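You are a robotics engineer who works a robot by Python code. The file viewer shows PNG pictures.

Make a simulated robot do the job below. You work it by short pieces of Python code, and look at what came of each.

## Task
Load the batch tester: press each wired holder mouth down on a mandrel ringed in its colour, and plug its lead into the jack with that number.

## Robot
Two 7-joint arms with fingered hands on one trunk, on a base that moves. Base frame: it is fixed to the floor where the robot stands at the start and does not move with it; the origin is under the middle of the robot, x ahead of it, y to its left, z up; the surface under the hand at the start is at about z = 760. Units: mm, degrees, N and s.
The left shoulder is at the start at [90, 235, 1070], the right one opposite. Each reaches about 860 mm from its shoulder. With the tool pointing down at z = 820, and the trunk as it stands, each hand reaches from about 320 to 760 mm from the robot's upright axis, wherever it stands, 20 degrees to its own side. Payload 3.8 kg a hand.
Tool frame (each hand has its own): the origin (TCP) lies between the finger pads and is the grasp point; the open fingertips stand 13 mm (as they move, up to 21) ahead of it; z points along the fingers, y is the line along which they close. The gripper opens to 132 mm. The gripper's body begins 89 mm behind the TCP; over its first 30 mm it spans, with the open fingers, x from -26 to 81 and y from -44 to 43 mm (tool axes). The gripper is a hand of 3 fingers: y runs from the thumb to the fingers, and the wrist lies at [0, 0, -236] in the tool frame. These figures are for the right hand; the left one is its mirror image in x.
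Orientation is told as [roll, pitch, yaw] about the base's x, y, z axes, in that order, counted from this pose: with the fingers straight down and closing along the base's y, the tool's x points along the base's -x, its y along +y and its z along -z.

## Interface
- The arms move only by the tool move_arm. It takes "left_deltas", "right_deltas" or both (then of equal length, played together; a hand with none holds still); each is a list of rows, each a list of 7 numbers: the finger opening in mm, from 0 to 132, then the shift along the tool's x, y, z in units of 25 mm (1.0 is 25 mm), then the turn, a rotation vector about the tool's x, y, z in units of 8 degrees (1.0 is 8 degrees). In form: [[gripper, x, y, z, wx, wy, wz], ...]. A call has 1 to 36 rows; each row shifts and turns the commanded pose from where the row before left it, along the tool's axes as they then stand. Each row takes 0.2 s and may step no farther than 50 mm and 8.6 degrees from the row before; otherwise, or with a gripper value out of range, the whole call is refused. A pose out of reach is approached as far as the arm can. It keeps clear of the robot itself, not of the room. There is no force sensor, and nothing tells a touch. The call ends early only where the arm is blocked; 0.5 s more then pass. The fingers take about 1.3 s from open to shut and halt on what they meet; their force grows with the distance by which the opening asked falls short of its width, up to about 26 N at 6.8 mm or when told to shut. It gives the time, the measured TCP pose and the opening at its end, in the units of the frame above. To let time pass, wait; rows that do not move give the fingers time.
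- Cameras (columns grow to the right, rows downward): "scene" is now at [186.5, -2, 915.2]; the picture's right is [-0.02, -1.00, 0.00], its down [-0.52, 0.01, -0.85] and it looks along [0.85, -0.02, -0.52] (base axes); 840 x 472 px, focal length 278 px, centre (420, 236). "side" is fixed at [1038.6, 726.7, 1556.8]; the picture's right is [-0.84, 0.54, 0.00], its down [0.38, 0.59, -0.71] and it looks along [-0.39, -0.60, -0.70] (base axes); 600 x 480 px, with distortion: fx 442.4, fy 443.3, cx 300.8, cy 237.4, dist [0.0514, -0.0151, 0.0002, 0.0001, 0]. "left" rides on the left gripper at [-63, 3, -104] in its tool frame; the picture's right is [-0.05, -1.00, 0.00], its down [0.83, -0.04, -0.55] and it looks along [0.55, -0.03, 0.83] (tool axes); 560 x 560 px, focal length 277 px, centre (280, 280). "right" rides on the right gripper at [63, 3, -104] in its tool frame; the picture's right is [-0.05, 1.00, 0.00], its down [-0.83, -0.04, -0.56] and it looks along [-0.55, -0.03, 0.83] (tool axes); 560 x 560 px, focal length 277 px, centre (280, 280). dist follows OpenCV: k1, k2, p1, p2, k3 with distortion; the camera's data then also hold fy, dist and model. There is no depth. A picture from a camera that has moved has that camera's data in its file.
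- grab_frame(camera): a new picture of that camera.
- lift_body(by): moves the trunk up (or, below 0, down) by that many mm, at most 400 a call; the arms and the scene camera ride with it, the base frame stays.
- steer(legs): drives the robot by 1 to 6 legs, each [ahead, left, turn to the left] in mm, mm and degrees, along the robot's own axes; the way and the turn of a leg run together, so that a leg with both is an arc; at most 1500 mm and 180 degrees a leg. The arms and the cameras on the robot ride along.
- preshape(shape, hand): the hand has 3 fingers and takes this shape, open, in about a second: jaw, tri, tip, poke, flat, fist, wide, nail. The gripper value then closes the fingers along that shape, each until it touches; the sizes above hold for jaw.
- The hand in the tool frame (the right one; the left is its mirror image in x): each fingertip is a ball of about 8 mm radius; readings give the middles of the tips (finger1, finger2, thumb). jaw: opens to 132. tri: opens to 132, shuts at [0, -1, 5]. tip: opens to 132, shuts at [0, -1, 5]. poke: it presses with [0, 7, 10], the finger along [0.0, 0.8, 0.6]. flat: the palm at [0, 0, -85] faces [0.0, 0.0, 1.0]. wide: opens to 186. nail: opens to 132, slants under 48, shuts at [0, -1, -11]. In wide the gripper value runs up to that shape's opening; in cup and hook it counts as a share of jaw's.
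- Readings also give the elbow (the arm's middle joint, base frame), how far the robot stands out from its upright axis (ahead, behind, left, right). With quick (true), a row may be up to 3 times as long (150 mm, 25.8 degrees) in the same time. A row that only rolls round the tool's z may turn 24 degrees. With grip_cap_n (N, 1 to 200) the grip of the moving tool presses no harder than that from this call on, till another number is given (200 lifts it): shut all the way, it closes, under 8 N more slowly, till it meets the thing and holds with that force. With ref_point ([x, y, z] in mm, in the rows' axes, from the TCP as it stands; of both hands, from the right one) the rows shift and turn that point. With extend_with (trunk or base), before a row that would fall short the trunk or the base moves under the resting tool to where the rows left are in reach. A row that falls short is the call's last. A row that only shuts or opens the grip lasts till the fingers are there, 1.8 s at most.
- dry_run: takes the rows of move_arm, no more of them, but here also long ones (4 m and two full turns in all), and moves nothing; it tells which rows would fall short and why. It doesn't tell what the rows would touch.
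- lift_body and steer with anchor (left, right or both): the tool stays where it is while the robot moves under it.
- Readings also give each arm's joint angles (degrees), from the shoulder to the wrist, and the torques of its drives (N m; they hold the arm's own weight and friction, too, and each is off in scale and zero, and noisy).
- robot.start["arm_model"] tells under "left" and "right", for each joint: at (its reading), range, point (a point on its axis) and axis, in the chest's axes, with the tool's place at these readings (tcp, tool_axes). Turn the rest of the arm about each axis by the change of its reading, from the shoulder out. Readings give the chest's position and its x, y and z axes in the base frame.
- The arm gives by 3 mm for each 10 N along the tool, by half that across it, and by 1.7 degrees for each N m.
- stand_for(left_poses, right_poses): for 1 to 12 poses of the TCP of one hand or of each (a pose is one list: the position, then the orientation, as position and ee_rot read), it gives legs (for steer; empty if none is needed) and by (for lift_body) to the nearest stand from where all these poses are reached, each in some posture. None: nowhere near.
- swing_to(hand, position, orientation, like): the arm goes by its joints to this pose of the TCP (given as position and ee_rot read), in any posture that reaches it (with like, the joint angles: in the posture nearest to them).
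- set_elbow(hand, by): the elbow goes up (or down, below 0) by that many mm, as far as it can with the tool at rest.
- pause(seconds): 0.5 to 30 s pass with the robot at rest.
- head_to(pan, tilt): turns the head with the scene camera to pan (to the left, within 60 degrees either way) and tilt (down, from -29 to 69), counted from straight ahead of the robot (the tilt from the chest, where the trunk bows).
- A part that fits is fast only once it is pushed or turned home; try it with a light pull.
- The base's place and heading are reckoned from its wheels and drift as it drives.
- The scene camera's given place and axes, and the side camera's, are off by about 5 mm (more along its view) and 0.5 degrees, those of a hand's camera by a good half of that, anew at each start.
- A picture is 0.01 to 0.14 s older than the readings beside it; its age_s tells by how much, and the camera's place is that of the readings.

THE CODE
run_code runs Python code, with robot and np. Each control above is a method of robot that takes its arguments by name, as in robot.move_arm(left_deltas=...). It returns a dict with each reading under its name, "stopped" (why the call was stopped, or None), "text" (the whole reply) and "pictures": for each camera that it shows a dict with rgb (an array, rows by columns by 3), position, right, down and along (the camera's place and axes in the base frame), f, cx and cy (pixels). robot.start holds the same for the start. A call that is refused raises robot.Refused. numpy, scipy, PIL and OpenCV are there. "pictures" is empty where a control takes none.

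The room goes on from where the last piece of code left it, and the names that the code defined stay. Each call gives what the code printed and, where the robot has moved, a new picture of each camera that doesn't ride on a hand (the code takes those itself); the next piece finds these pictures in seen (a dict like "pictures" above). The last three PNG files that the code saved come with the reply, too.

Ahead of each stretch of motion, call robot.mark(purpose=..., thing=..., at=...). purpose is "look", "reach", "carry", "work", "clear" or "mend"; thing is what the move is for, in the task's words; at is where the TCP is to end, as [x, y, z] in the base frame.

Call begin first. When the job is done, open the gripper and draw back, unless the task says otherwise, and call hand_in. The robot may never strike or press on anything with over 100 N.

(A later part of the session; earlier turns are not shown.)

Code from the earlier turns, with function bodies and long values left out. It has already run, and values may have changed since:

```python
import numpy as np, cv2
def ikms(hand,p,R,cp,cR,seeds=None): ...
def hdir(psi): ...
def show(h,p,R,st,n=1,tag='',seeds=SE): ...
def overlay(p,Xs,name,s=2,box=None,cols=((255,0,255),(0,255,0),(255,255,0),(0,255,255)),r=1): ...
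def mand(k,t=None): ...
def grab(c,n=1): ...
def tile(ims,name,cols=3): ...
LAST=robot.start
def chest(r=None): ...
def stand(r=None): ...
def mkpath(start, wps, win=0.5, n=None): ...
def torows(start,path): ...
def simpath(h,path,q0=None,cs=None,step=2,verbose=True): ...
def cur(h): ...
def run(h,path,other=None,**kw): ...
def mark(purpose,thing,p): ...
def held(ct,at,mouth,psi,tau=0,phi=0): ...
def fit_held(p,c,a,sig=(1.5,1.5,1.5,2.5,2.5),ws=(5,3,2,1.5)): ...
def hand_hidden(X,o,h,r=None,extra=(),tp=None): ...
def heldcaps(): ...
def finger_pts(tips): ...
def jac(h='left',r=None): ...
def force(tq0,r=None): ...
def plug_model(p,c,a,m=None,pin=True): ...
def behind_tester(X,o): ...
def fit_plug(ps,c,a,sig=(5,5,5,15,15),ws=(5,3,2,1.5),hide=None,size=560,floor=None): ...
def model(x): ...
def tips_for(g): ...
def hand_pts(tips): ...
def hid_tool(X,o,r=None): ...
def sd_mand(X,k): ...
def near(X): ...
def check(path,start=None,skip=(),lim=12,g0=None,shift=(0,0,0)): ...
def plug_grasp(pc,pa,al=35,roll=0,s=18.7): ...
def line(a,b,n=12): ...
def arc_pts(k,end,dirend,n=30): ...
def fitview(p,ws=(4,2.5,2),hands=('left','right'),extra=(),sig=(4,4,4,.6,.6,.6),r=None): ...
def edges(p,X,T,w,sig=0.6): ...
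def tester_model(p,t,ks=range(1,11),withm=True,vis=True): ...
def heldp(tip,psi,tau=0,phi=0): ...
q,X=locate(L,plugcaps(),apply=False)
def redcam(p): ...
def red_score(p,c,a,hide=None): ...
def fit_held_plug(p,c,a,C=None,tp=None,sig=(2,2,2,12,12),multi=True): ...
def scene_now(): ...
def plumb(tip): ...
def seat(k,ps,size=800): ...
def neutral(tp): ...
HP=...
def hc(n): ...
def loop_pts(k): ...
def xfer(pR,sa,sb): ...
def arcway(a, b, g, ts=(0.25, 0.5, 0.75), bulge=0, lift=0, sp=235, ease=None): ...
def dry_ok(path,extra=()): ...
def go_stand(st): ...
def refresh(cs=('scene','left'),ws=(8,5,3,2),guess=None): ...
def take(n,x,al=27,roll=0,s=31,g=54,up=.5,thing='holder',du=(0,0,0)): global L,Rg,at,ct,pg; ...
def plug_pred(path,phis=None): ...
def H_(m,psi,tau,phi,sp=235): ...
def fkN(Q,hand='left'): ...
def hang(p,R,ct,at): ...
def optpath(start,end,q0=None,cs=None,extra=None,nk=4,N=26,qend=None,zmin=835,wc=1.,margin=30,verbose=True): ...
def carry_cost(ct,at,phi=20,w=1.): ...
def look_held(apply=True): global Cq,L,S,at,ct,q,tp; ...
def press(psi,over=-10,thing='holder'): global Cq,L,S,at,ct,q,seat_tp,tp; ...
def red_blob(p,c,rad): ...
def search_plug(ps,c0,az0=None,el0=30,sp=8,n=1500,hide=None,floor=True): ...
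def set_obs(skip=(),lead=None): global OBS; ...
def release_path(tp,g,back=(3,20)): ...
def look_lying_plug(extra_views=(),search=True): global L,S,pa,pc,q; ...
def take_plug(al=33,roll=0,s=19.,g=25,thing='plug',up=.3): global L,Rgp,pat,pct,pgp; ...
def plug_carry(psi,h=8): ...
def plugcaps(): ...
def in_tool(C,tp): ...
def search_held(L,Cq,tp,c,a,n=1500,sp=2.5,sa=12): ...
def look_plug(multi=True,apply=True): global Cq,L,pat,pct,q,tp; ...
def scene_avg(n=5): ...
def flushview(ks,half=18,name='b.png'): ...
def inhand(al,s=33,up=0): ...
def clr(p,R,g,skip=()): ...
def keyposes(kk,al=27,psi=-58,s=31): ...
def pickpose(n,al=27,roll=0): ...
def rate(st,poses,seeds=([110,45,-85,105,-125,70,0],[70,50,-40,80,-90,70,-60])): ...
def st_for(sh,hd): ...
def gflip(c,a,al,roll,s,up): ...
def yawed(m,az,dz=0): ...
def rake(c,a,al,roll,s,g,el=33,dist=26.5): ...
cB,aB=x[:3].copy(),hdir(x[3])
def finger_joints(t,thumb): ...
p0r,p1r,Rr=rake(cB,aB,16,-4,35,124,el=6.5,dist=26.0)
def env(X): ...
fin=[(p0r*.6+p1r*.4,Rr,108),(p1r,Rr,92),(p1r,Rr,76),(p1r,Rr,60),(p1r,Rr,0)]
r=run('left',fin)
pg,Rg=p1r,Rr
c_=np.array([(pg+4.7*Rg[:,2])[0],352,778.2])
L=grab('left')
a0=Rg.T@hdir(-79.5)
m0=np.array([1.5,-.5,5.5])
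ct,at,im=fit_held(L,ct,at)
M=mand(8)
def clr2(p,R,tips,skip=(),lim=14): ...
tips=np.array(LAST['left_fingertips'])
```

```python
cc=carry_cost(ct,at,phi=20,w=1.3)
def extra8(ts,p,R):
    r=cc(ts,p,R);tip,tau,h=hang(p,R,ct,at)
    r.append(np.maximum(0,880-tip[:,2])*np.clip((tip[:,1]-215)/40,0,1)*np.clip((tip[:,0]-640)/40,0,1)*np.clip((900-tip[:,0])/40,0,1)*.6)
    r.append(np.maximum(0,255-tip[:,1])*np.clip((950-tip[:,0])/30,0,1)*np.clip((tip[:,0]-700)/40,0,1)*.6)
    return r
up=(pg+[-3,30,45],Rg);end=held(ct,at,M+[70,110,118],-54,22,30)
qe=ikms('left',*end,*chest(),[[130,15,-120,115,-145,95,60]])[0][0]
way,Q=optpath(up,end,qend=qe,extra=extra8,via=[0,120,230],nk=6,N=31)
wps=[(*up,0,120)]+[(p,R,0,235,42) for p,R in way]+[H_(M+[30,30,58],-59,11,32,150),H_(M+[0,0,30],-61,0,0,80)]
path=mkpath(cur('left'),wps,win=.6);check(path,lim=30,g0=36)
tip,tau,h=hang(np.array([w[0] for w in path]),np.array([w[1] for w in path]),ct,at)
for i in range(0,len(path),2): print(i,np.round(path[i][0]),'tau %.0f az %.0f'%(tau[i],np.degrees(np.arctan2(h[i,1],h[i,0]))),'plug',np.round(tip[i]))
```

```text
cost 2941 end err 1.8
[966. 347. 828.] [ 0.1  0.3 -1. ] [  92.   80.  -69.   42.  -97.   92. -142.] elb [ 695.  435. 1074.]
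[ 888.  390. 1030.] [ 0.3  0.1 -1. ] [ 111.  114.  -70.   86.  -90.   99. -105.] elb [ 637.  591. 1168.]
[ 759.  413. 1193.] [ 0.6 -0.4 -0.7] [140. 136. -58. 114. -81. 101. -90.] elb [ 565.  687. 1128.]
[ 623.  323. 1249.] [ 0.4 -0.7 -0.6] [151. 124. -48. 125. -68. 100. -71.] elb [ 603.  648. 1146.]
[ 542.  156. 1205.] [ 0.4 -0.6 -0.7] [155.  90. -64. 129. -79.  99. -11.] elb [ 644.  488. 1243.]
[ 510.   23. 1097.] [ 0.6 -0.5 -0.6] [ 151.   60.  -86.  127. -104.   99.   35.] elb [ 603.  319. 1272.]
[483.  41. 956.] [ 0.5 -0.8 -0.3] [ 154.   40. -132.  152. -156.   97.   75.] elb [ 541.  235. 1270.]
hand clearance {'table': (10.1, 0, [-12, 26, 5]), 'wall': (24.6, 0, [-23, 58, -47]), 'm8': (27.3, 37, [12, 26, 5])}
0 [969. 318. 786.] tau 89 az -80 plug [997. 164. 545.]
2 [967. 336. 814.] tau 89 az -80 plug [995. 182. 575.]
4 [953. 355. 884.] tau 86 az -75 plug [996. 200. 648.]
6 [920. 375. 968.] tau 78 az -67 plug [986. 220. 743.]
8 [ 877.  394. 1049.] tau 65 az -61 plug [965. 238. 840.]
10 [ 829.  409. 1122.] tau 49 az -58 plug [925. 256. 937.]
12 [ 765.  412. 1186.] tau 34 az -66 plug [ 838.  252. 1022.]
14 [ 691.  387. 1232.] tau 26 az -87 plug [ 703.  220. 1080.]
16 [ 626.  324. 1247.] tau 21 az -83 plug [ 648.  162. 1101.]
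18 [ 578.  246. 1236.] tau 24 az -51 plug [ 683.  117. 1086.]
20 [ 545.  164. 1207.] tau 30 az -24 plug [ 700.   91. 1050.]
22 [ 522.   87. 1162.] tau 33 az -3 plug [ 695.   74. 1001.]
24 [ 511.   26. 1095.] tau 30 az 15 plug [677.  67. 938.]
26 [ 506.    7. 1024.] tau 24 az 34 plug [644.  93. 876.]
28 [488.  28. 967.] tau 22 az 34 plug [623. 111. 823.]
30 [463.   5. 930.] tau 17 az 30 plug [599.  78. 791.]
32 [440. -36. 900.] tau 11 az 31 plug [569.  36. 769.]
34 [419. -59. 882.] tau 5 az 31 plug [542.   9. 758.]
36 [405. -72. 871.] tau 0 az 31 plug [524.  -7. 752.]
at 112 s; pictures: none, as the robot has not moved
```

```python
def report(path,step=2):
    tip,tau,h=hang(np.array([w[0] for w in path]),np.array([w[1] for w in path]),ct,at);t2=tip.copy();t2[:,2]=np.maximum(t2[:,2],765);e=env(t2)
    for i in range(0,len(path),step):
        kk=min(('box','board','wall','tester','arcs'),key=lambda k_:e[k_][i])
        print(i,np.round(path[i][0]),'tau %.0f az %.0f'%(tau[i],np.degrees(np.arctan2(h[i,1],h[i,0]))),'plug',np.round(tip[i]),kk,round(e[kk][i]))
wps=[(*up,0,120),H_([952,420,875],-80,76,-80),H_([905,450,970],-78,56,-72),H_([825,425,1012],-73,39,-45),H_([725,360,1012],-67,29,-10),H_([620,258,1000],-61,25,18),H_([530,128,972],-57,23,28),H_(M+[68,85,116],-56,20,30,200),H_(M+[30,30,58],-59,11,32,150),H_(M+[0,0,30],-61,0,0,80)]
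path=mkpath(cur('left'),wps,win=.6);check(path,lim=30,g0=36);report(path);simpath('left',path,step=3);dry_ok(path,[(*held(ct,at,M-[0,0,6],-61),0)])
```

```text
hand clearance {'table': (10.1, 0, [-12, 26, 5]), 'wall': (24.6, 0, [-23, 58, -47]), 'm8': (27.3, 32, [12, 26, 5])}
0 [969. 318. 786.] tau 89 az -80 plug [997. 164. 545.] wall 53
2 [967. 337. 813.] tau 89 az -80 plug [995. 182. 573.] wall 55
4 [960. 374. 866.] tau 81 az -80 plug [988. 211. 637.] wall 61
6 [937. 409. 937.] tau 67 az -77 plug [977. 235. 727.] board 58
8 [900. 425. 997.] tau 53 az -68 plug [966. 256. 807.] board 76
10 [ 856.  419. 1027.] tau 42 az -53 plug [962. 272. 852.] wall 88
12 [ 795.  393. 1040.] tau 34 az -32 plug [940. 297. 878.] box 107
14 [ 724.  349. 1038.] tau 28 az -8 plug [889. 321. 885.] box 68
16 [ 656.  289. 1031.] tau 25 az 11 plug [818. 313. 881.] box 44
18 [ 597.  221. 1018.] tau 24 az 21 plug [749. 275. 871.] box 34
20 [ 546.  148. 1002.] tau 23 az 27 plug [692. 215. 855.] box 68
22 [510.  80. 978.] tau 22 az 29 plug [652. 151. 834.] board 101
24 [479.  18. 951.] tau 19 az 30 plug [618.  91. 810.] tester 104
26 [452. -22. 916.] tau 14 az 31 plug [584.  50. 781.] tester 70
28 [429. -49. 890.] tau 8 az 32 plug [554.  21. 762.] tester 40
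30 [410. -67. 875.] tau 2 az 31 plug [530.  -1. 754.] tester 16
32 [404. -73. 870.] tau 0 az 67 plug [407. -78. 751.] tester -15
2 [967. 337. 813.] [  92.   78.  -69.   39.  -97.   91. -142.] e0.0 ('board', 'fore', 44) [ 695.  423. 1065.]
5 [951. 394. 900.] [  88.   98.  -64.   51.  -78.   92. -149.] e0.0 ('wall', 'fore', 51) [ 679.  520. 1120.]
8 [900. 425. 997.] [  94.  120.  -72.   64.  -50.   86. -148.] e0.0 ('wall', 'fore', 101) [ 620.  612. 1176.]
11 [ 828.  409. 1037.] [ 105.  138.  -84.   88.  -32.   72. -138.] e0.0 ('trunk', 'upper', 179) [ 544.  685. 1181.]
14 [ 724.  349. 1038.] [ 117.  147.  -90.  115.  -33.   49. -122.] e50.4 ('trunk', 'upper', 169) [ 507.  717. 1150.]
17 [ 624.  256. 1026.] [111. 147. -90. 144. -62.  12. -87.] e61.3 ('trunk', 'upper', 169) [ 503.  714. 1166.]
20 [ 546.  148. 1002.] [  27.  147.   -1.  144.   14.  -28. -122.] e100.0 ('trunk', 'upper', 165) [ 544.  513. 1318.]
23 [494.  47. 965.] [ -66.  147.   89.  144.   11.  -87. -153.] e25.2 ('trunk', 'fore', 73) [ 658.  377. 1118.]
26 [452. -22. 916.] [ -66.  147.   83.  140.    4.  -74. -157.] e70.9 ('trunk', 'fore', 91) [ 658.  377. 1115.]
29 [419. -59. 882.] [ -66.  147.   81.  136.    3.  -65. -165.] e116.1 ('mand', 'hand', 91) [ 659.  378. 1114.]
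32 [404. -73. 870.] [ -66.  147.   81.  136.    3.  -62. -169.] e135.2 ('mand', 'hand', 88) [ 659.  378. 1114.]
33 rows: left hand would fall short: row 17, 18, 19, 20, 21, 22, 23, 24, 25, 26, 27, 28, 29, 30, 31, 32, 34 (row 17: joint 4 at its end (1 is at the shoulder); short by 16.0 mm and 1.0 degrees; another posture of the arm reaches the last pose; with extend_with the robot looks for a place from which the rows are in reach)
Traceback (most recent call last):
  File "code107", line 7, in <module>
    path=mkpath(cur('left'),wps,win=.6);check(path,lim=30,g0=36);report(path);simpath('left',path,step=3);dry_ok(path,[(*held(ct,at,M-[0,0,6],-61),0)])
                                                                                                          ~~~~~~^^^^^^^^^^^^^^^^^^^^^^^^^^^^^^^^^^^^^^^
  File "code52", line 5, in dry_ok
    t=robot.dry_run(left_deltas=rows)['text'].split('\n')[0];print(len(path),'rows:',t);assert t.startswith('every')
                                                                                               ~~~~~~~~~~~~^^^^^^^^^
AssertionError
at 112 s; pictures: scene, side
```

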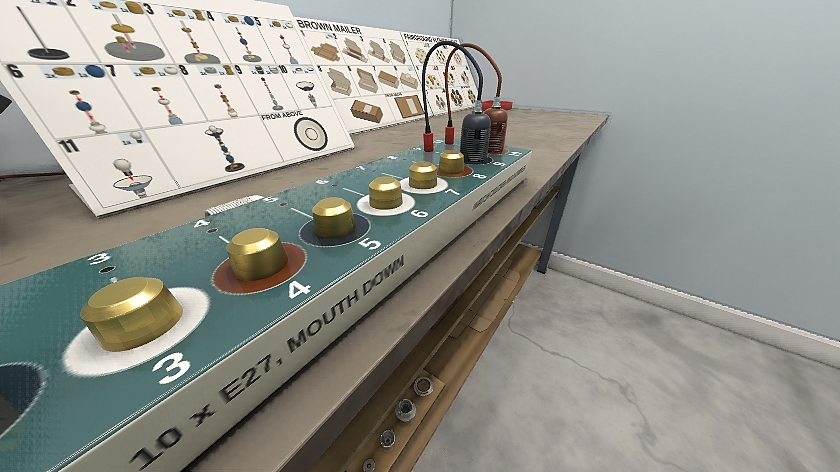

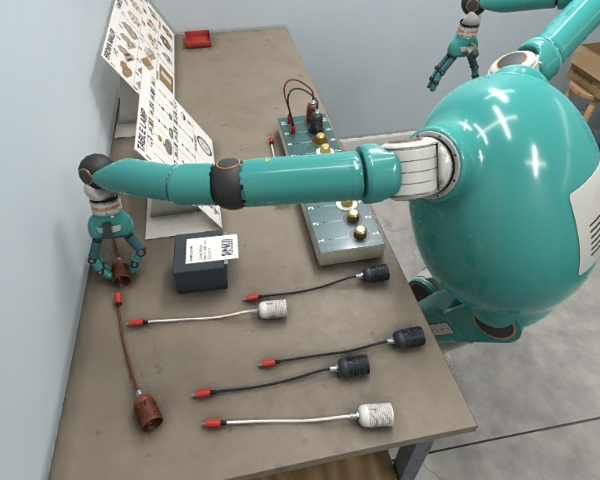

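```python
wps=[(*up,0,120),H_([950,420,880],-76,76,-76),H_([905,445,975],-60,63,-60),H_([832,410,1035],-35,55,-35),H_([735,330,1040],-15,50,-8),H_([622,236,1025],-12,43,11),H_([545,118,1000],-24,33,21),H_([488,15,942],-42,23,25,200),H_(M+[32,28,60],-56,11,30,150),H_(M+[0,0,30],-61,0,0,80)]
path=mkpath(cur('left'),wps,win=.6);check(path,lim=30,g0=36);report(path);simpath('left',path,step=2);dry_ok(path,[(*held(ct,at,M-[0,0,6],-61),0)])
```

```text
hand clearance {'table': (10.1, 0, [-12, 26, 5]), 'wall': (24.6, 0, [-23, 58, -47]), 'm8': (27.3, 32, [12, 26, 5])}
0 [969. 318. 786.] tau 89 az -80 plug [997. 164. 545.] wall 53
2 [967. 337. 814.] tau 89 az -80 plug [995. 183. 574.] wall 55
4 [960. 375. 870.] tau 81 az -77 plug [996. 214. 641.] wall 54
6 [938. 408. 944.] tau 70 az -68 plug [1003.  244.  730.] wall 47
8 [ 903.  417. 1006.] tau 61 az -55 plug [1007.  269.  804.] wall 43
10 [ 862.  401. 1045.] tau 57 az -40 plug [1001.  285.  849.] wall 49
12 [ 807.  366. 1061.] tau 52 az -23 plug [973. 295. 871.] wall 77
14 [ 741.  318. 1062.] tau 49 az -7 plug [920. 295. 878.] box 89
16 [ 668.  263. 1054.] tau 44 az 6 plug [848. 278. 876.] box 40
18 [ 606.  196. 1042.] tau 39 az 14 plug [780. 236. 872.] board 30
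20 [ 555.  124. 1023.] tau 32 az 20 plug [719. 178. 863.] board 58
22 [517.  61. 992.] tau 26 az 22 plug [672. 120. 840.] board 87
24 [483.  11. 956.] tau 20 az 25 plug [630.  72. 813.] board 109
26 [455. -25. 918.] tau 14 az 27 plug [593.  38. 783.] tester 79
28 [430. -51. 891.] tau 8 az 29 plug [558.  14. 764.] tester 44
30 [410. -68. 876.] tau 2 az 28 plug [534.  -9. 754.] tester 20
32 [404. -73. 870.] tau 0 az 160 plug [407. -78. 751.] tester -15
1 [968. 325. 795.] [  92.   74.  -70.   34.  -97.   89. -143.] e0.0 ('board', 'fore', 32) [ 693.  404. 1054.]
3 [965. 354. 839.] [  91.   83.  -68.   44.  -94.   92. -143.] e0.0 ('wall', 'fore', 48) [ 694.  450. 1081.]
5 [951. 394. 906.] [  89.   98.  -64.   52.  -80.   93. -142.] e0.0 ('wall', 'fore', 54) [ 679.  520. 1121.]
7 [922. 417. 979.] [  91.  114.  -63.   67.  -69.   89. -128.] e0.0 ('wall', 'cam', 92) [ 640.  586. 1166.]
9 [ 883.  410. 1027.] [  92.  124.  -61.   83.  -68.   85. -106.] e0.0 ('wall', 'cam', 128) [ 602.  626. 1191.]
11 [ 837.  387. 1056.] [ 92. 130. -55.  98. -70.  83. -79.] e0.0 ('wall', 'cam', 174) [ 574.  646. 1206.]
13 [ 775.  343. 1063.] [ 91. 132. -47. 114. -73.  82. -47.] e0.0 ('trunk', 'upper', 184) [ 564.  650. 1214.]
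15 [ 704.  291. 1059.] [ 90. 129. -36. 130. -77.  83. -16.] e0.0 ('trunk', 'upper', 186) [ 578.  638. 1213.]
17 [ 634.  231. 1049.] [ 56. 133.   1. 140. -80.  73.  12.] e0.1 ('trunk', 'upper', 180) [ 564.  595. 1268.]
19 [ 579.  159. 1034.] [ 18. 140.  39. 144. -95.  72.  37.] e0.1 ('trunk', 'fore', 113) [ 569.  504. 1301.]
21 [ 535.   92. 1009.] [ -31.  147.   80.  143. -120.   94.   46.] e0.3 ('trunk', 'fore', 71) [ 618.  385. 1234.]
23 [499.  33. 974.] [ -54.  147.   90.  143. -145.   91.   34.] e37.5 ('trunk', 'fore', 74) [ 647.  372. 1162.]
25 [469.  -8. 937.] [ -65.  147.   90.  141. -163.   82.   25.] e67.8 ('trunk', 'fore', 84) [ 657.  376. 1122.]
27 [441. -40. 902.] [ -66.  147.   89.  138. -164.   71.   16.] e98.2 ('trunk', 'fore', 100) [ 658.  377. 1118.]
29 [420. -60. 883.] [ -66.  147.   88.  136. -164.   65.    9.] e122.0 ('trunk', 'fore', 108) [ 658.  377. 1118.]
31 [405. -72. 871.] [ -66.  147.   87.  135. -164.   62.    4.] e137.4 ('mand', 'hand', 104) [ 658.  377. 1117.]
32 [404. -73. 870.] [ -66.  147.   87.  135. -164.   62.    3.] e138.6 ('mand', 'hand', 104) [ 658.  377. 1117.]
33 rows: left hand would fall short: row 23, 24, 25, 26, 27, 28, 29, 30, 31, 32, 34 (row 23: joint 2, 4 at its end (1 is at the shoulder); short by 38.0 mm and 6.0 degrees; another posture of the arm reaches the last pose; with extend_with the robot looks for a place from which the rows are in reach)
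Traceback (most recent call last):
  File "code108", line 2, in <module>
    path=mkpath(cur('left'),wps,win=.6);check(path,lim=30,g0=36);report(path);simpath('left',path,step=2);dry_ok(path,[(*held(ct,at,M-[0,0,6],-61),0)])
                                                                                                          ~~~~~~^^^^^^^^^^^^^^^^^^^^^^^^^^^^^^^^^^^^^^^
  File "code52", line 5, in dry_ok
    t=robot.dry_run(left_deltas=rows)['text'].split('\n')[0];print(len(path),'rows:',t);assert t.startswith('every')
                                                                                               ~~~~~~~~~~~~^^^^^^^^^
AssertionError
at 112 s; pictures: scene, side
```

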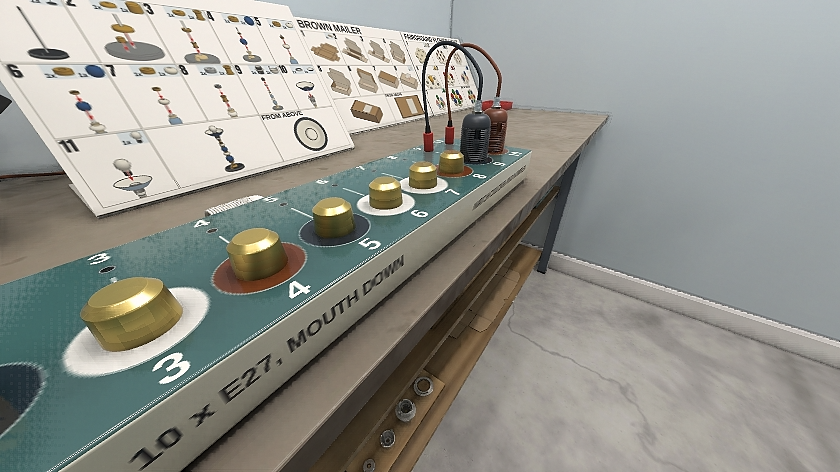

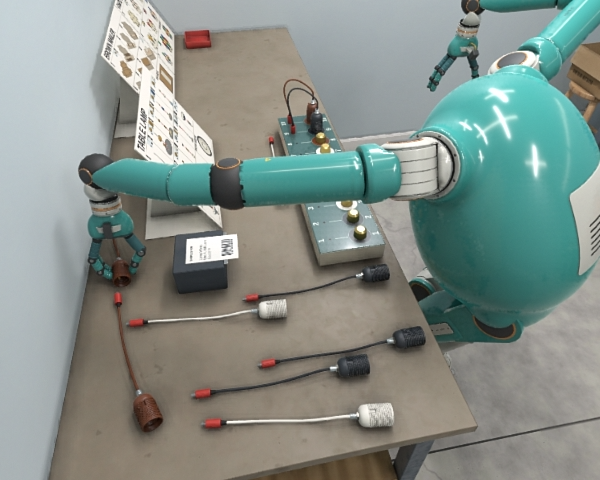

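```python
def drytxt(path,extra=()):
    rows=torows(cur('left'),list(path)+list(extra))
    if len(rows)>36: rows=torows(cur('left'),(list(path)+list(extra))[::-1][::2][::-1])
    return robot.dry_run(left_deltas=rows)['text'].split('\n')[0]
def wd(path):
    cp,cR=chest();sh=cp+cR@[20,243,0];return [int(np.linalg.norm(p-236*R[:,2]-sh)) for p,R,g in path[::2]]
V={}
V['a']=[H_([950,420,880],-76,76,-76),H_([900,445,975],-65,66,-65),H_([805,425,1048],-52,64,-52),H_([672,365,1058],-40,66,-40),H_([610,200,1035],-32,62,-30),H_([535,45,995],-33,48,-12),H_([480,-22,935],-45,27,10,200)]
V['b']=[H_([950,420,880],-76,76,-76),H_([905,445,975],-60,66,-60),H_([832,405,1045],-35,64,-35),H_([735,315,1060],-12,66,-10),H_([630,215,1050],0,66,8),H_([545,75,1020],-12,54,10),H_([485,-15,945],-38,29,18,200)]
for nm,w in V.items():
    wps=[(*up,0,120)]+w+[H_(M+[32,22,60],-56,11,28,150),H_(M+[0,0,30],-61,0,0,80)]
    path=mkpath(cur('left'),wps,win=.6);print(nm,len(path),wd(path),drytxt(path,[(*held(ct,at,M-[0,0,6],-61),0)]));simpath('left',path,step=3)
```

```text
a 33 [631, 622, 608, 583, 541, 489, 431, 399, 399, 389, 373, 336, 311, 317, 339, 357, 364] every row is in reach
2 [967. 337. 813.] [  92.   78.  -69.   39.  -97.   91. -142.] e0.0 ('board', 'fore', 44) [ 695.  423. 1065.]
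5 [950. 393. 904.] [  90.   97.  -64.   52.  -81.   93. -143.] e0.0 ('wall', 'fore', 53) [ 680.  517. 1120.]
8 [ 884.  416. 1014.] [  94.  118.  -61.   75.  -69.   94. -122.] e0.0 ('wall', 'cam', 128) [ 623.  606. 1178.]
11 [ 772.  383. 1070.] [ 96. 128. -50. 100. -65.  98. -88.] e0.0 ('trunk', 'upper', 187) [ 583.  641. 1200.]
14 [ 675.  301. 1070.] [ 94. 117. -34. 116. -63. 103. -49.] e0.0 ('trunk', 'upper', 193) [ 622.  601. 1187.]
17 [ 624.  176. 1051.] [115.  91. -49. 119. -75. 105. -18.] e0.0 ('trunk', 'upper', 194) [ 678.  475. 1164.]
20 [ 562.   60. 1022.] [116.  73. -54. 125. -97.  99.   7.] e0.0 ('trunk', 'upper', 183) [ 680.  371. 1146.]
23 [509.   2. 980.] [ 113.   59.  -66.  136. -131.  101.   23.] e0.0 ('trunk', 'fore', 109) [ 661.  297. 1112.]
26 [459. -36. 924.] [ 125.   43. -101.  135. -157.  102.   39.] e0.1 ('trunk', 'fore', 62) [ 603.  217. 1134.]
29 [420. -62. 883.] [ 136.   25. -120.  127. -156.   99.   48.] e0.0 ('mand', 'hand', 48) [ 511.  156. 1166.]
32 [404. -73. 870.] [ 141.   17. -125.  123. -152.   95.   51.] e0.0 ('mand', 'hand', 42) [ 465.  141. 1179.]
b 34 [631, 622, 608, 584, 551, 521, 487, 453, 418, 392, 376, 342, 318, 314, 328, 348, 363] every row is in reach
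2 [967. 337. 814.] [  92.   78.  -69.   39.  -97.   91. -142.] e0.0 ('board', 'fore', 45) [ 695.  423. 1065.]
5 [951. 394. 907.] [  90.   98.  -64.   51.  -80.   93. -142.] e0.0 ('wall', 'fore', 53) [ 679.  518. 1122.]
8 [ 900.  413. 1012.] [  94.  116.  -60.   72.  -72.   94. -115.] e0.0 ('wall', 'cam', 105) [ 632.  595. 1173.]
11 [ 831.  371. 1066.] [ 95. 118. -48.  88. -74. 102. -74.] e0.0 ('wall', 'cam', 160) [ 621.  606. 1184.]
14 [ 738.  292. 1075.] [104. 109. -44. 104. -73. 110. -27.] e0.1 ('board', 'cam', 183) [ 648.  568. 1172.]
17 [ 641.  195. 1063.] [120.  95. -54. 118. -74. 106.  11.] e0.0 ('trunk', 'upper', 195) [ 672.  494. 1174.]
20 [ 569.   86. 1040.] [126.  75. -63. 125. -91. 101.  30.] e0.0 ('trunk', 'upper', 184) [ 671.  382. 1182.]
23 [521.  26. 999.] [ 126.   61.  -75.  135. -118.  101.   39.] e0.0 ('trunk', 'fore', 113) [ 652.  305. 1171.]
26 [475. -22. 946.] [ 128.   46.  -97.  136. -147.  103.   44.] e0.0 ('trunk', 'fore', 66) [ 609.  230. 1156.]
29 [432. -54. 893.] [ 137.   27. -120.  129. -156.   99.   52.] e0.0 ('mand', 'hand', 55) [ 522.  165. 1176.]
32 [405. -72. 871.] [ 141.   17. -125.  123. -152.   95.   52.] e0.0 ('mand', 'hand', 43) [ 465.  141. 1181.]
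33 [404. -73. 870.] [ 144.   15. -127.  123. -150.   94.   54.] e0.0 ('mand', 'hand', 42) [ 451.  140. 1188.]
at 112 s; pictures: scene, side
```

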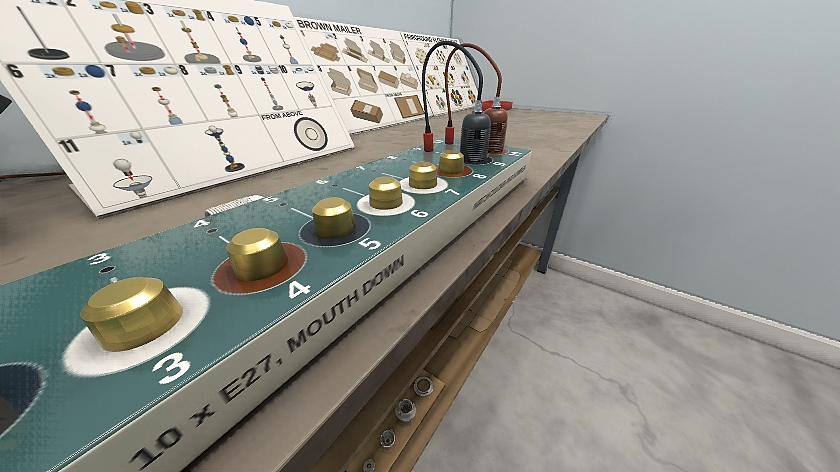

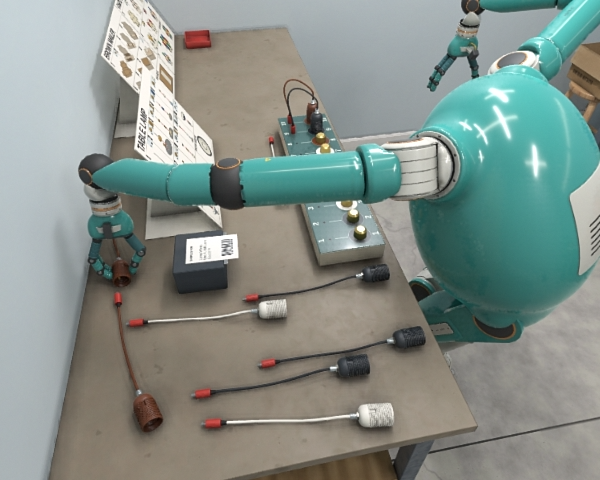

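```python
w=[H_([950,425,880],-76,76,-76),H_([900,455,975],-62,66,-62),H_([815,425,1048],-40,64,-40),H_([705,345,1062],-20,64,-17),H_([598,235,1050],-10,63,-2),H_([520,85,1015],-17,52,5),H_([474,-15,945],-39,29,17,200)]
wps=[(*up,0,120)]+w+[H_(M+[32,22,60],-56,11,28,150),H_(M+[0,0,30],-61,0,0,80)]
path=mkpath(cur('left'),wps,win=.6);print(len(path),wd(path),drytxt(path,[(*held(ct,at,M-[0,0,6],-61),0)]));report(path,1);simpath('left',path,step=3);check(path,lim=30,g0=36)
```

```text
33 [631, 622, 607, 581, 543, 499, 448, 405, 376, 360, 349, 322, 312, 318, 338, 357, 364] every row is in reach
0 [969. 318. 786.] tau 89 az -80 plug [997. 164. 545.] wall 53
1 [968. 325. 795.] tau 89 az -80 plug [996. 171. 555.] wall 54
2 [967. 337. 814.] tau 89 az -80 plug [995. 183. 574.] wall 55
3 [965. 355. 839.] tau 86 az -79 plug [994. 198. 602.] wall 55
4 [960. 378. 870.] tau 81 az -77 plug [996. 217. 641.] wall 54
5 [950. 399. 906.] tau 75 az -74 plug [997. 235. 685.] wall 53
6 [934. 415. 946.] tau 71 az -69 plug [997. 252. 730.] wall 53
7 [914. 425. 983.] tau 67 az -63 plug [995. 267. 772.] wall 55
8 [ 889.  424. 1014.] tau 66 az -55 plug [990. 277. 806.] wall 59
9 [ 861.  417. 1041.] tau 65 az -48 plug [982. 284. 833.] wall 68
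10 [ 830.  403. 1061.] tau 64 az -40 plug [969. 288. 854.] wall 81
11 [ 795.  382. 1072.] tau 64 az -31 plug [948. 288. 865.] wall 101
12 [ 757.  356. 1077.] tau 64 az -23 plug [922. 285. 870.] box 88
13 [ 721.  328. 1078.] tau 64 az -16 plug [893. 277. 872.] box 63
14 [ 687.  297. 1076.] tau 63 az -11 plug [863. 262. 871.] box 44
15 [ 654.  265. 1072.] tau 63 az -6 plug [833. 244. 867.] board 47
16 [ 624.  230. 1067.] tau 62 az -3 plug [804. 220. 864.] board 14
17 [ 599.  192. 1060.] tau 60 az -0 plug [779. 189. 860.] board 4
18 [ 576.  152. 1052.] tau 57 az 1 plug [757. 155. 856.] board 22
19 [ 555.  114. 1043.] tau 53 az 3 plug [735. 123. 852.] board 38
20 [ 537.   82. 1031.] tau 49 az 5 plug [717.  95. 847.] board 51
21 [ 522.   58. 1017.] tau 44 az 6 plug [702.  74. 840.] board 61
22 [ 509.   36. 1002.] tau 39 az 8 plug [687.  58. 833.] board 70
23 [496.  14. 987.] tau 33 az 12 plug [667.  45. 826.] board 84
24 [483.  -5. 970.] tau 28 az 15 plug [647.  34. 816.] board 96
25 [470. -20. 949.] tau 23 az 17 plug [627.  22. 802.] board 109
26 [456. -33. 926.] tau 17 az 19 plug [605.  13. 787.] tester 91
27 [443. -45. 907.] tau 12 az 24 plug [583.   9. 773.] tester 69
28 [432. -54. 893.] tau 8 az 27 plug [563.   5. 765.] tester 49
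29 [420. -62. 884.] tau 5 az 27 plug [549.  -4. 759.] tester 35
30 [411. -68. 876.] tau 2 az 26 plug [537. -14. 755.] tester 23
31 [405. -72. 871.] tau 0 az 26 plug [530. -19. 752.] tester 16
32 [404. -73. 870.] tau 0 az 165 plug [407. -78. 751.] tester -15
2 [967. 337. 814.] [  92.   78.  -69.   39.  -97.   91. -142.] e0.0 ('board', 'fore', 45) [ 695.  423. 1065.]
5 [950. 399. 906.] [  89.   98.  -64.   52.  -80.   93. -143.] e0.0 ('wall', 'fore', 54) [ 678.  523. 1123.]
8 [ 889.  424. 1014.] [  93.  119.  -61.   74.  -70.   93. -117.] e0.0 ('wall', 'cam', 118) [ 621.  608. 1180.]
11 [ 795.  382. 1072.] [ 94. 126. -49.  96. -68.  99. -74.] e0.0 ('trunk', 'upper', 189) [ 593.  632. 1198.]
14 [ 687.  297. 1076.] [ 94. 116. -33. 115. -66. 104. -25.] e0.0 ('trunk', 'upper', 193) [ 626.  597. 1186.]
17 [ 599.  192. 1060.] [117.  92. -48. 126. -74. 106.  13.] e0.0 ('trunk', 'upper', 195) [ 675.  482. 1172.]
20 [ 537.   82. 1031.] [126.  71. -62. 131. -94. 102.  32.] e0.0 ('trunk', 'fore', 156) [ 668.  361. 1180.]
23 [496.  14. 987.] [ 128.   56.  -80.  137. -125.  102.   42.] e0.0 ('trunk', 'fore', 89) [ 638.  279. 1171.]
26 [456. -33. 926.] [ 131.   40. -106.  134. -152.  102.   46.] e0.0 ('trunk', 'fore', 57) [ 583.  205. 1164.]
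29 [420. -62. 884.] [ 139.   23. -122.  127. -154.   98.   52.] e0.0 ('mand', 'hand', 48) [ 499.  154. 1178.]
32 [404. -73. 870.] [ 142.   16. -126.  123. -151.   95.   52.] e0.0 ('mand', 'hand', 42) [ 459.  140. 1183.]
hand clearance {'table': (10.1, 0, [-12, 26, 5]), 'wall': (24.6, 0, [-23, 58, -47]), 'm8': (27.3, 32, [12, 26, 5])}
at 112 s; pictures: scene, side
```

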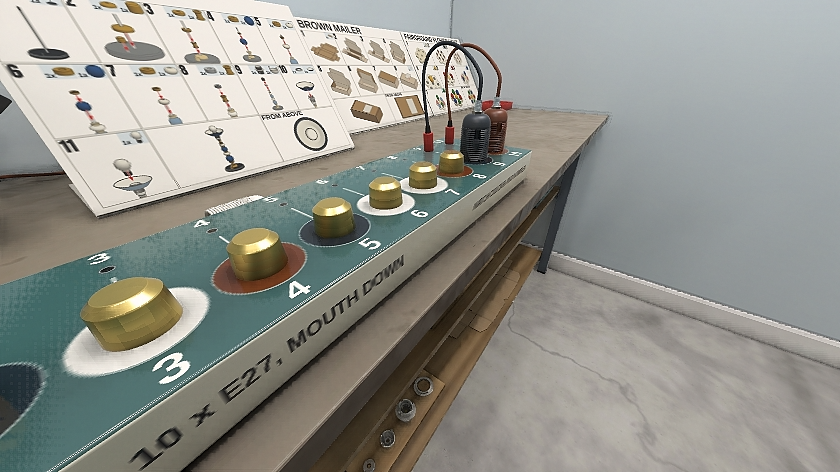

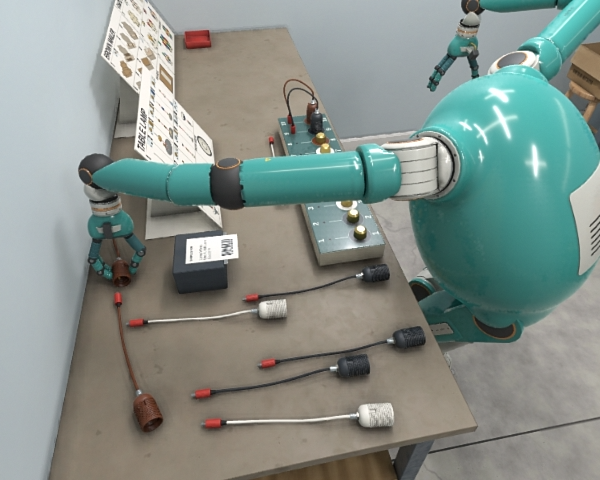

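```python
w=[H_([950,425,880],-76,76,-76),H_([900,455,975],-61,66,-60),H_([812,425,1050],-37,64,-35),H_([700,348,1066],-14,64,-6),H_([592,238,1054],0,63,19),H_([518,88,1017],-10,52,20),H_([474,-12,945],-37,29,23,200)]
wps=[(*up,0,120)]+w+[H_(M+[34,24,60],-56,12,28,150),H_(M+[0,0,30],-61,0,0,80)]
path=mkpath(cur('left'),wps,win=.6);print(len(path),wd(path));report(path[12:24],1);simpath('left',path,step=4);dry_ok(path,[(*held(ct,at,M-[0,0,6],-61),0)])
tip,tau,h=hang(np.array([w[0] for w in path]),np.array([w[1] for w in path]),ct,at);assert env(tip[8:25])['board'].min()>32
mark('carry','brown holder to mandrel 8',held(ct,at,M+[0,0,30],-61)[0]);r=run('left',path);print(r['left_fingertips'])
look_held();tq0=np.array(LAST['left_joint torques'])
```

```text
35 [631, 622, 608, 585, 550, 512, 468, 420, 367, 334, 331, 325, 310, 309, 318, 338, 357, 364]
0 [ 786.  383. 1076.] tau 64 az -22 plug [952. 314. 870.] wall 98
1 [ 755.  364. 1080.] tau 64 az -14 plug [929. 320. 874.] box 95
2 [ 723.  342. 1082.] tau 64 az -6 plug [901. 322. 877.] box 72
3 [ 689.  314. 1081.] tau 63 az 2 plug [869. 319. 876.] box 48
4 [ 656.  284. 1077.] tau 63 az 10 plug [833. 313. 873.] box 36
5 [ 624.  252. 1073.] tau 62 az 16 plug [798. 299. 869.] box 32
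6 [ 599.  216. 1066.] tau 60 az 19 plug [770. 271. 865.] box 29
7 [ 578.  177. 1057.] tau 58 az 19 plug [749. 233. 860.] board 40
8 [ 557.  137. 1048.] tau 55 az 19 plug [728. 195. 856.] board 46
9 [ 539.  103. 1038.] tau 51 az 19 plug [711. 160. 851.] board 59
10 [ 525.   76. 1025.] tau 47 az 19 plug [697. 132. 844.] board 68
11 [ 514.   54. 1011.] tau 42 az 19 plug [685. 109. 837.] board 74
3 [965. 354. 837.] [  91.   83.  -68.   44.  -94.   92. -143.] e0.0 ('wall', 'fore', 49) [ 694.  450. 1080.]
7 [917. 425. 978.] [  95.  113.  -66.   65.  -71.   93. -129.] e0.0 ('wall', 'cam', 92) [ 643.  582. 1163.]
11 [ 816.  400. 1069.] [ 97. 126. -53.  91. -68.  98. -80.] e0.0 ('wall', 'cam', 175) [ 593.  634. 1194.]
15 [ 689.  314. 1081.] [ 96. 125. -38. 117. -63.  96. -20.] e0.0 ('trunk', 'upper', 188) [ 591.  632. 1201.]
19 [ 578.  177. 1057.] [121.  90. -50. 134. -80. 104.  36.] e0.0 ('trunk', 'fore', 185) [ 675.  466. 1178.]
23 [ 514.   54. 1011.] [ 131.   62.  -75.  137. -110.  104.   49.] e0.0 ('trunk', 'fore', 102) [ 647.  312. 1192.]
27 [466. -21. 942.] [ 133.   43. -103.  136. -146.  103.   50.] e0.0 ('trunk', 'fore', 57) [ 590.  217. 1175.]
31 [420. -62. 883.] [ 139.   23. -123.  127. -154.   97.   53.] e0.0 ('mand', 'hand', 47) [ 497.  153. 1180.]
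34 [404. -73. 870.] [ 142.   16. -126.  123. -151.   94.   53.] e0.0 ('mand', 'hand', 42) [ 458.  140. 1184.]
35 rows: every row is in reach
t 119.6 stopped None | tcp [402.35 -73.66 870.77] z [ 0.46 -0.84 -0.27] grip 34.0 q [135.6, 19.7, -121.0, 122.5, -155.8, 97.8, 45.0] elb [ 489.  143. 1158.]
   off cmd [-1.68 -0.88  0.3 ] 0.23 deg
[[-11.9, 25.6, 4.6], [12.5, 21.0, 5.4], [0.2, -25.4, 3.0]]
held change [-0.62  0.08 -0.7   2.62  0.08] sd [0.38 0.07 0.44 0.31 0.14] -> [26.8  -5.07 14.73] [-0.93  0.16 -0.32] alpha 18.4 mid [-1.24 -0.15  5.27]
locate n 119 true-cmd [ 1.6  -0.09 -0.12 -0.14  0.09 -0.14] pic-cmd [ 1.83 -1.16  1.48] sd [0.39 0.42 0.29]
mouth-M [ 1.91 -0.96 30.72] axis [-0.02  0.04  1.  ]
at 121 s; pictures: scene, side, a.png, b.png
```

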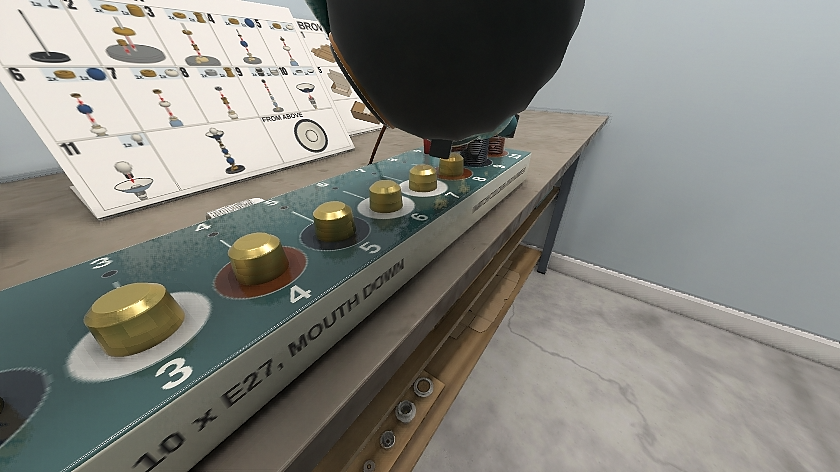

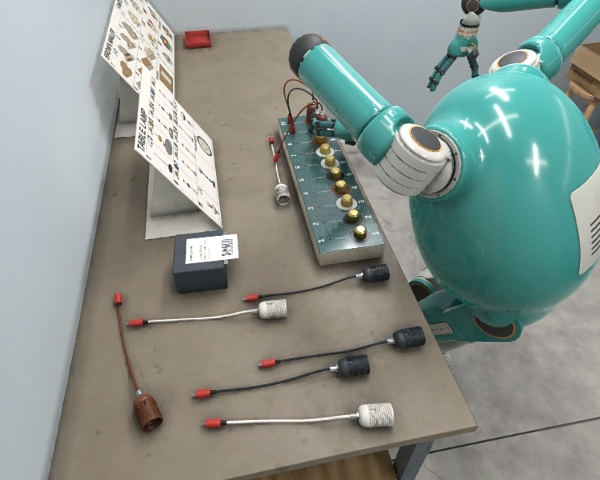

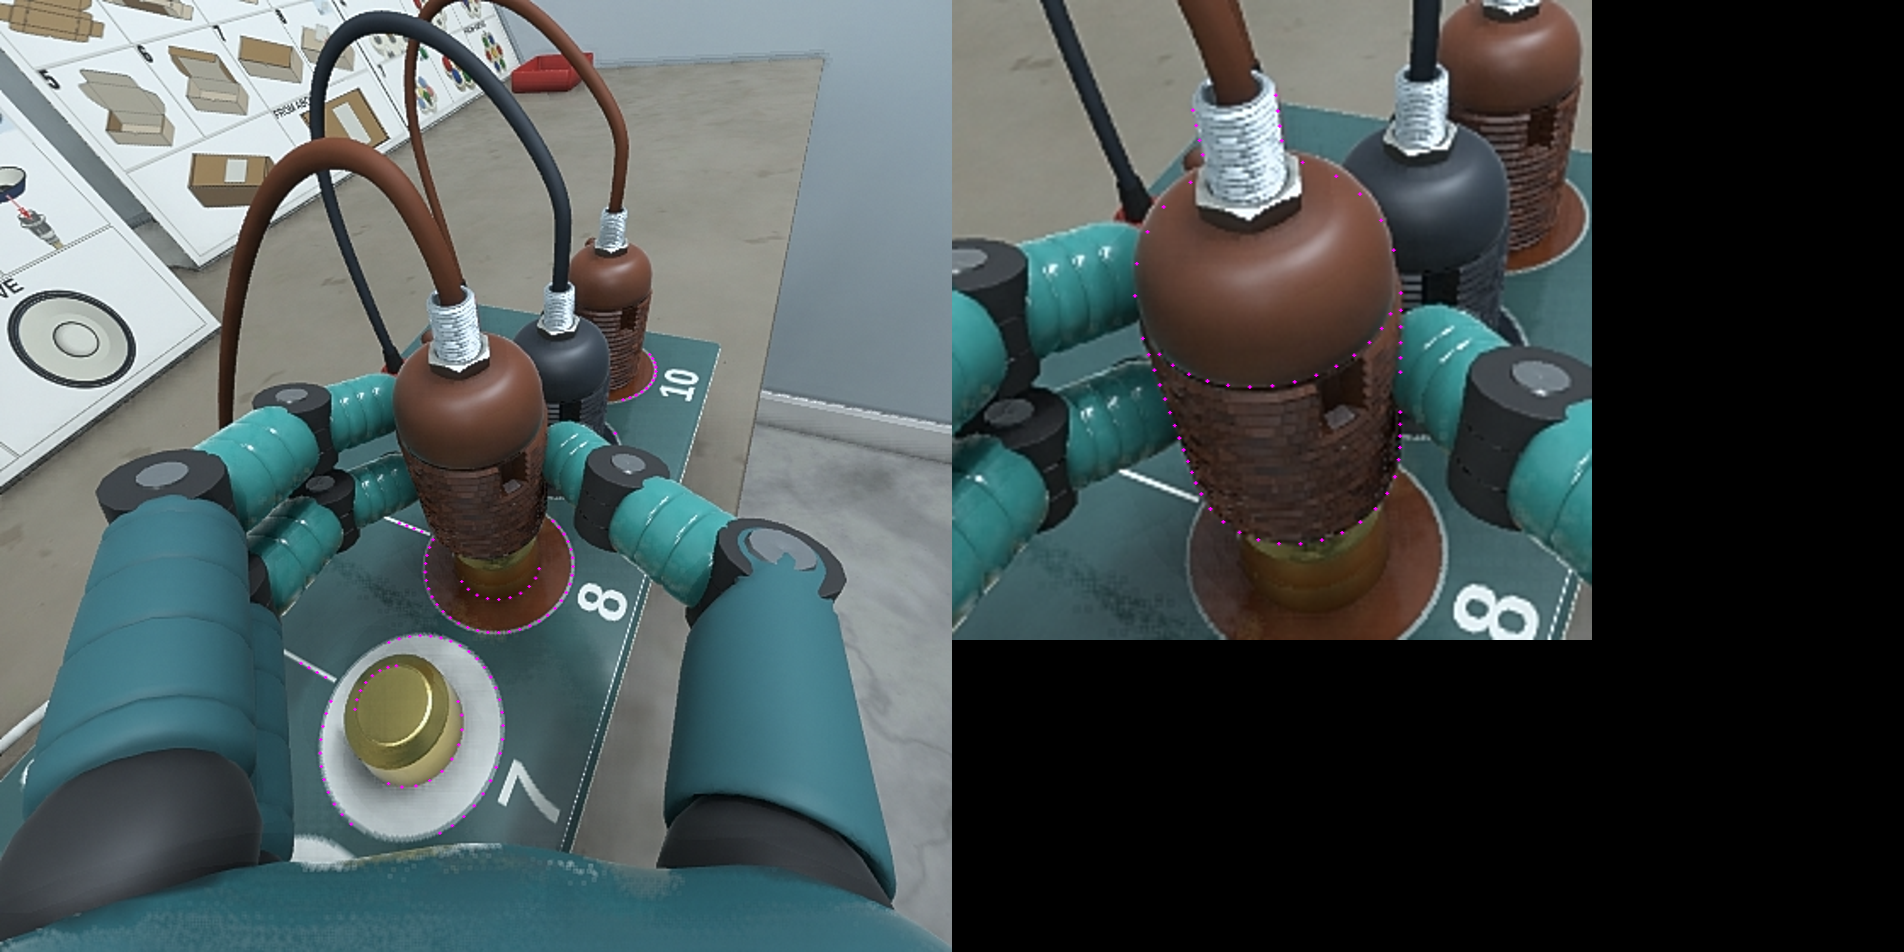

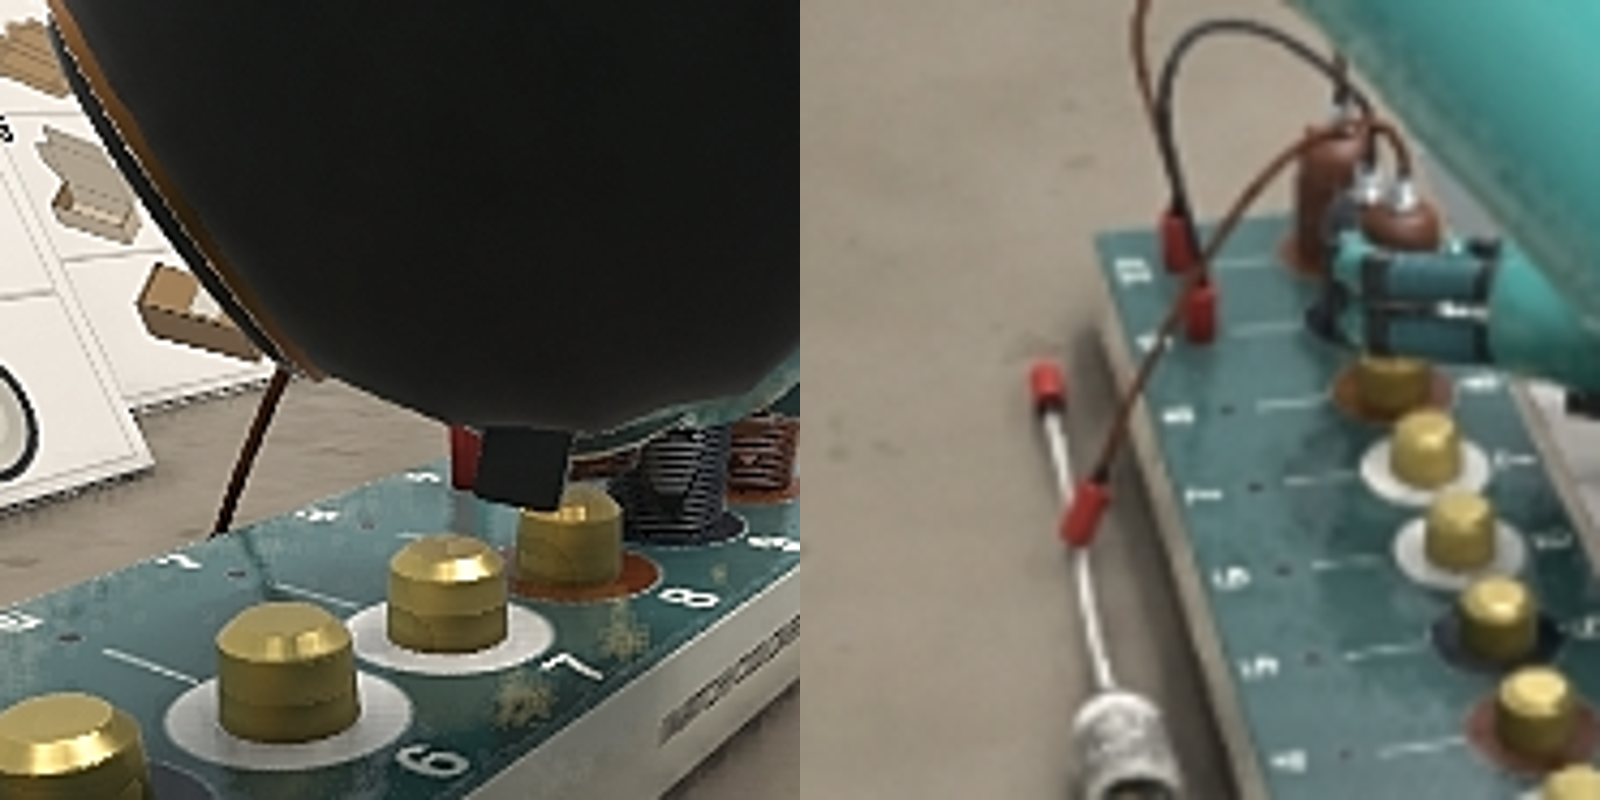

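```python
print(clr2(*held(ct,at,M+[0,0,2],-62),r['left_fingertips'],('m8',)))
press(-62,over=-6,thing='brown holder onto mandrel 8')
tile(seat(8,[q]),'c.png')
```

```text
{'tester': (14.0, [12, 21, 5]), 'm7': (7.5, [24, 37, -42])}
9 rows: every row is in reach
t 122.6 stopped None | tcp [400.59 -74.64 839.07] z [ 0.45 -0.84 -0.31] grip 34.0 q [133.9, 18.2, -122.9, 120.5, -156.7, 95.8, 46.0] elb [ 489.  137. 1141.]
   off cmd [-3.8  -1.46  5.14] 0.45 deg
force [ 1.49  2.66 15.66] [[-11.9, 25.6, 4.6], [12.4, 22.0, 4.4], [0.2, -25.4, 3.0]]
held change [0.3  0.15 0.49 0.4  0.17] sd [0.44 0.08 0.5  0.36 0.15] -> [27.05 -4.83 15.43] [-0.93  0.16 -0.32] alpha 18.8 mid [-0.94  0.01  5.76]
locate n 107 true-cmd [ 0.24 -0.02 -1.55 -0.27  0.03  0.15] pic-cmd [ 0.04 -1.21 -1.43] sd [0.32 0.36 0.27]
mouth-M [ 0.76 -0.55  0.06] axis [-0.01  0.01  1.  ]
seat 8 [ 0.57 -0.13  0.03] [0.16 0.24 0.43]
at 123 s; pictures: scene, side, a.png, b.png, c.png
```

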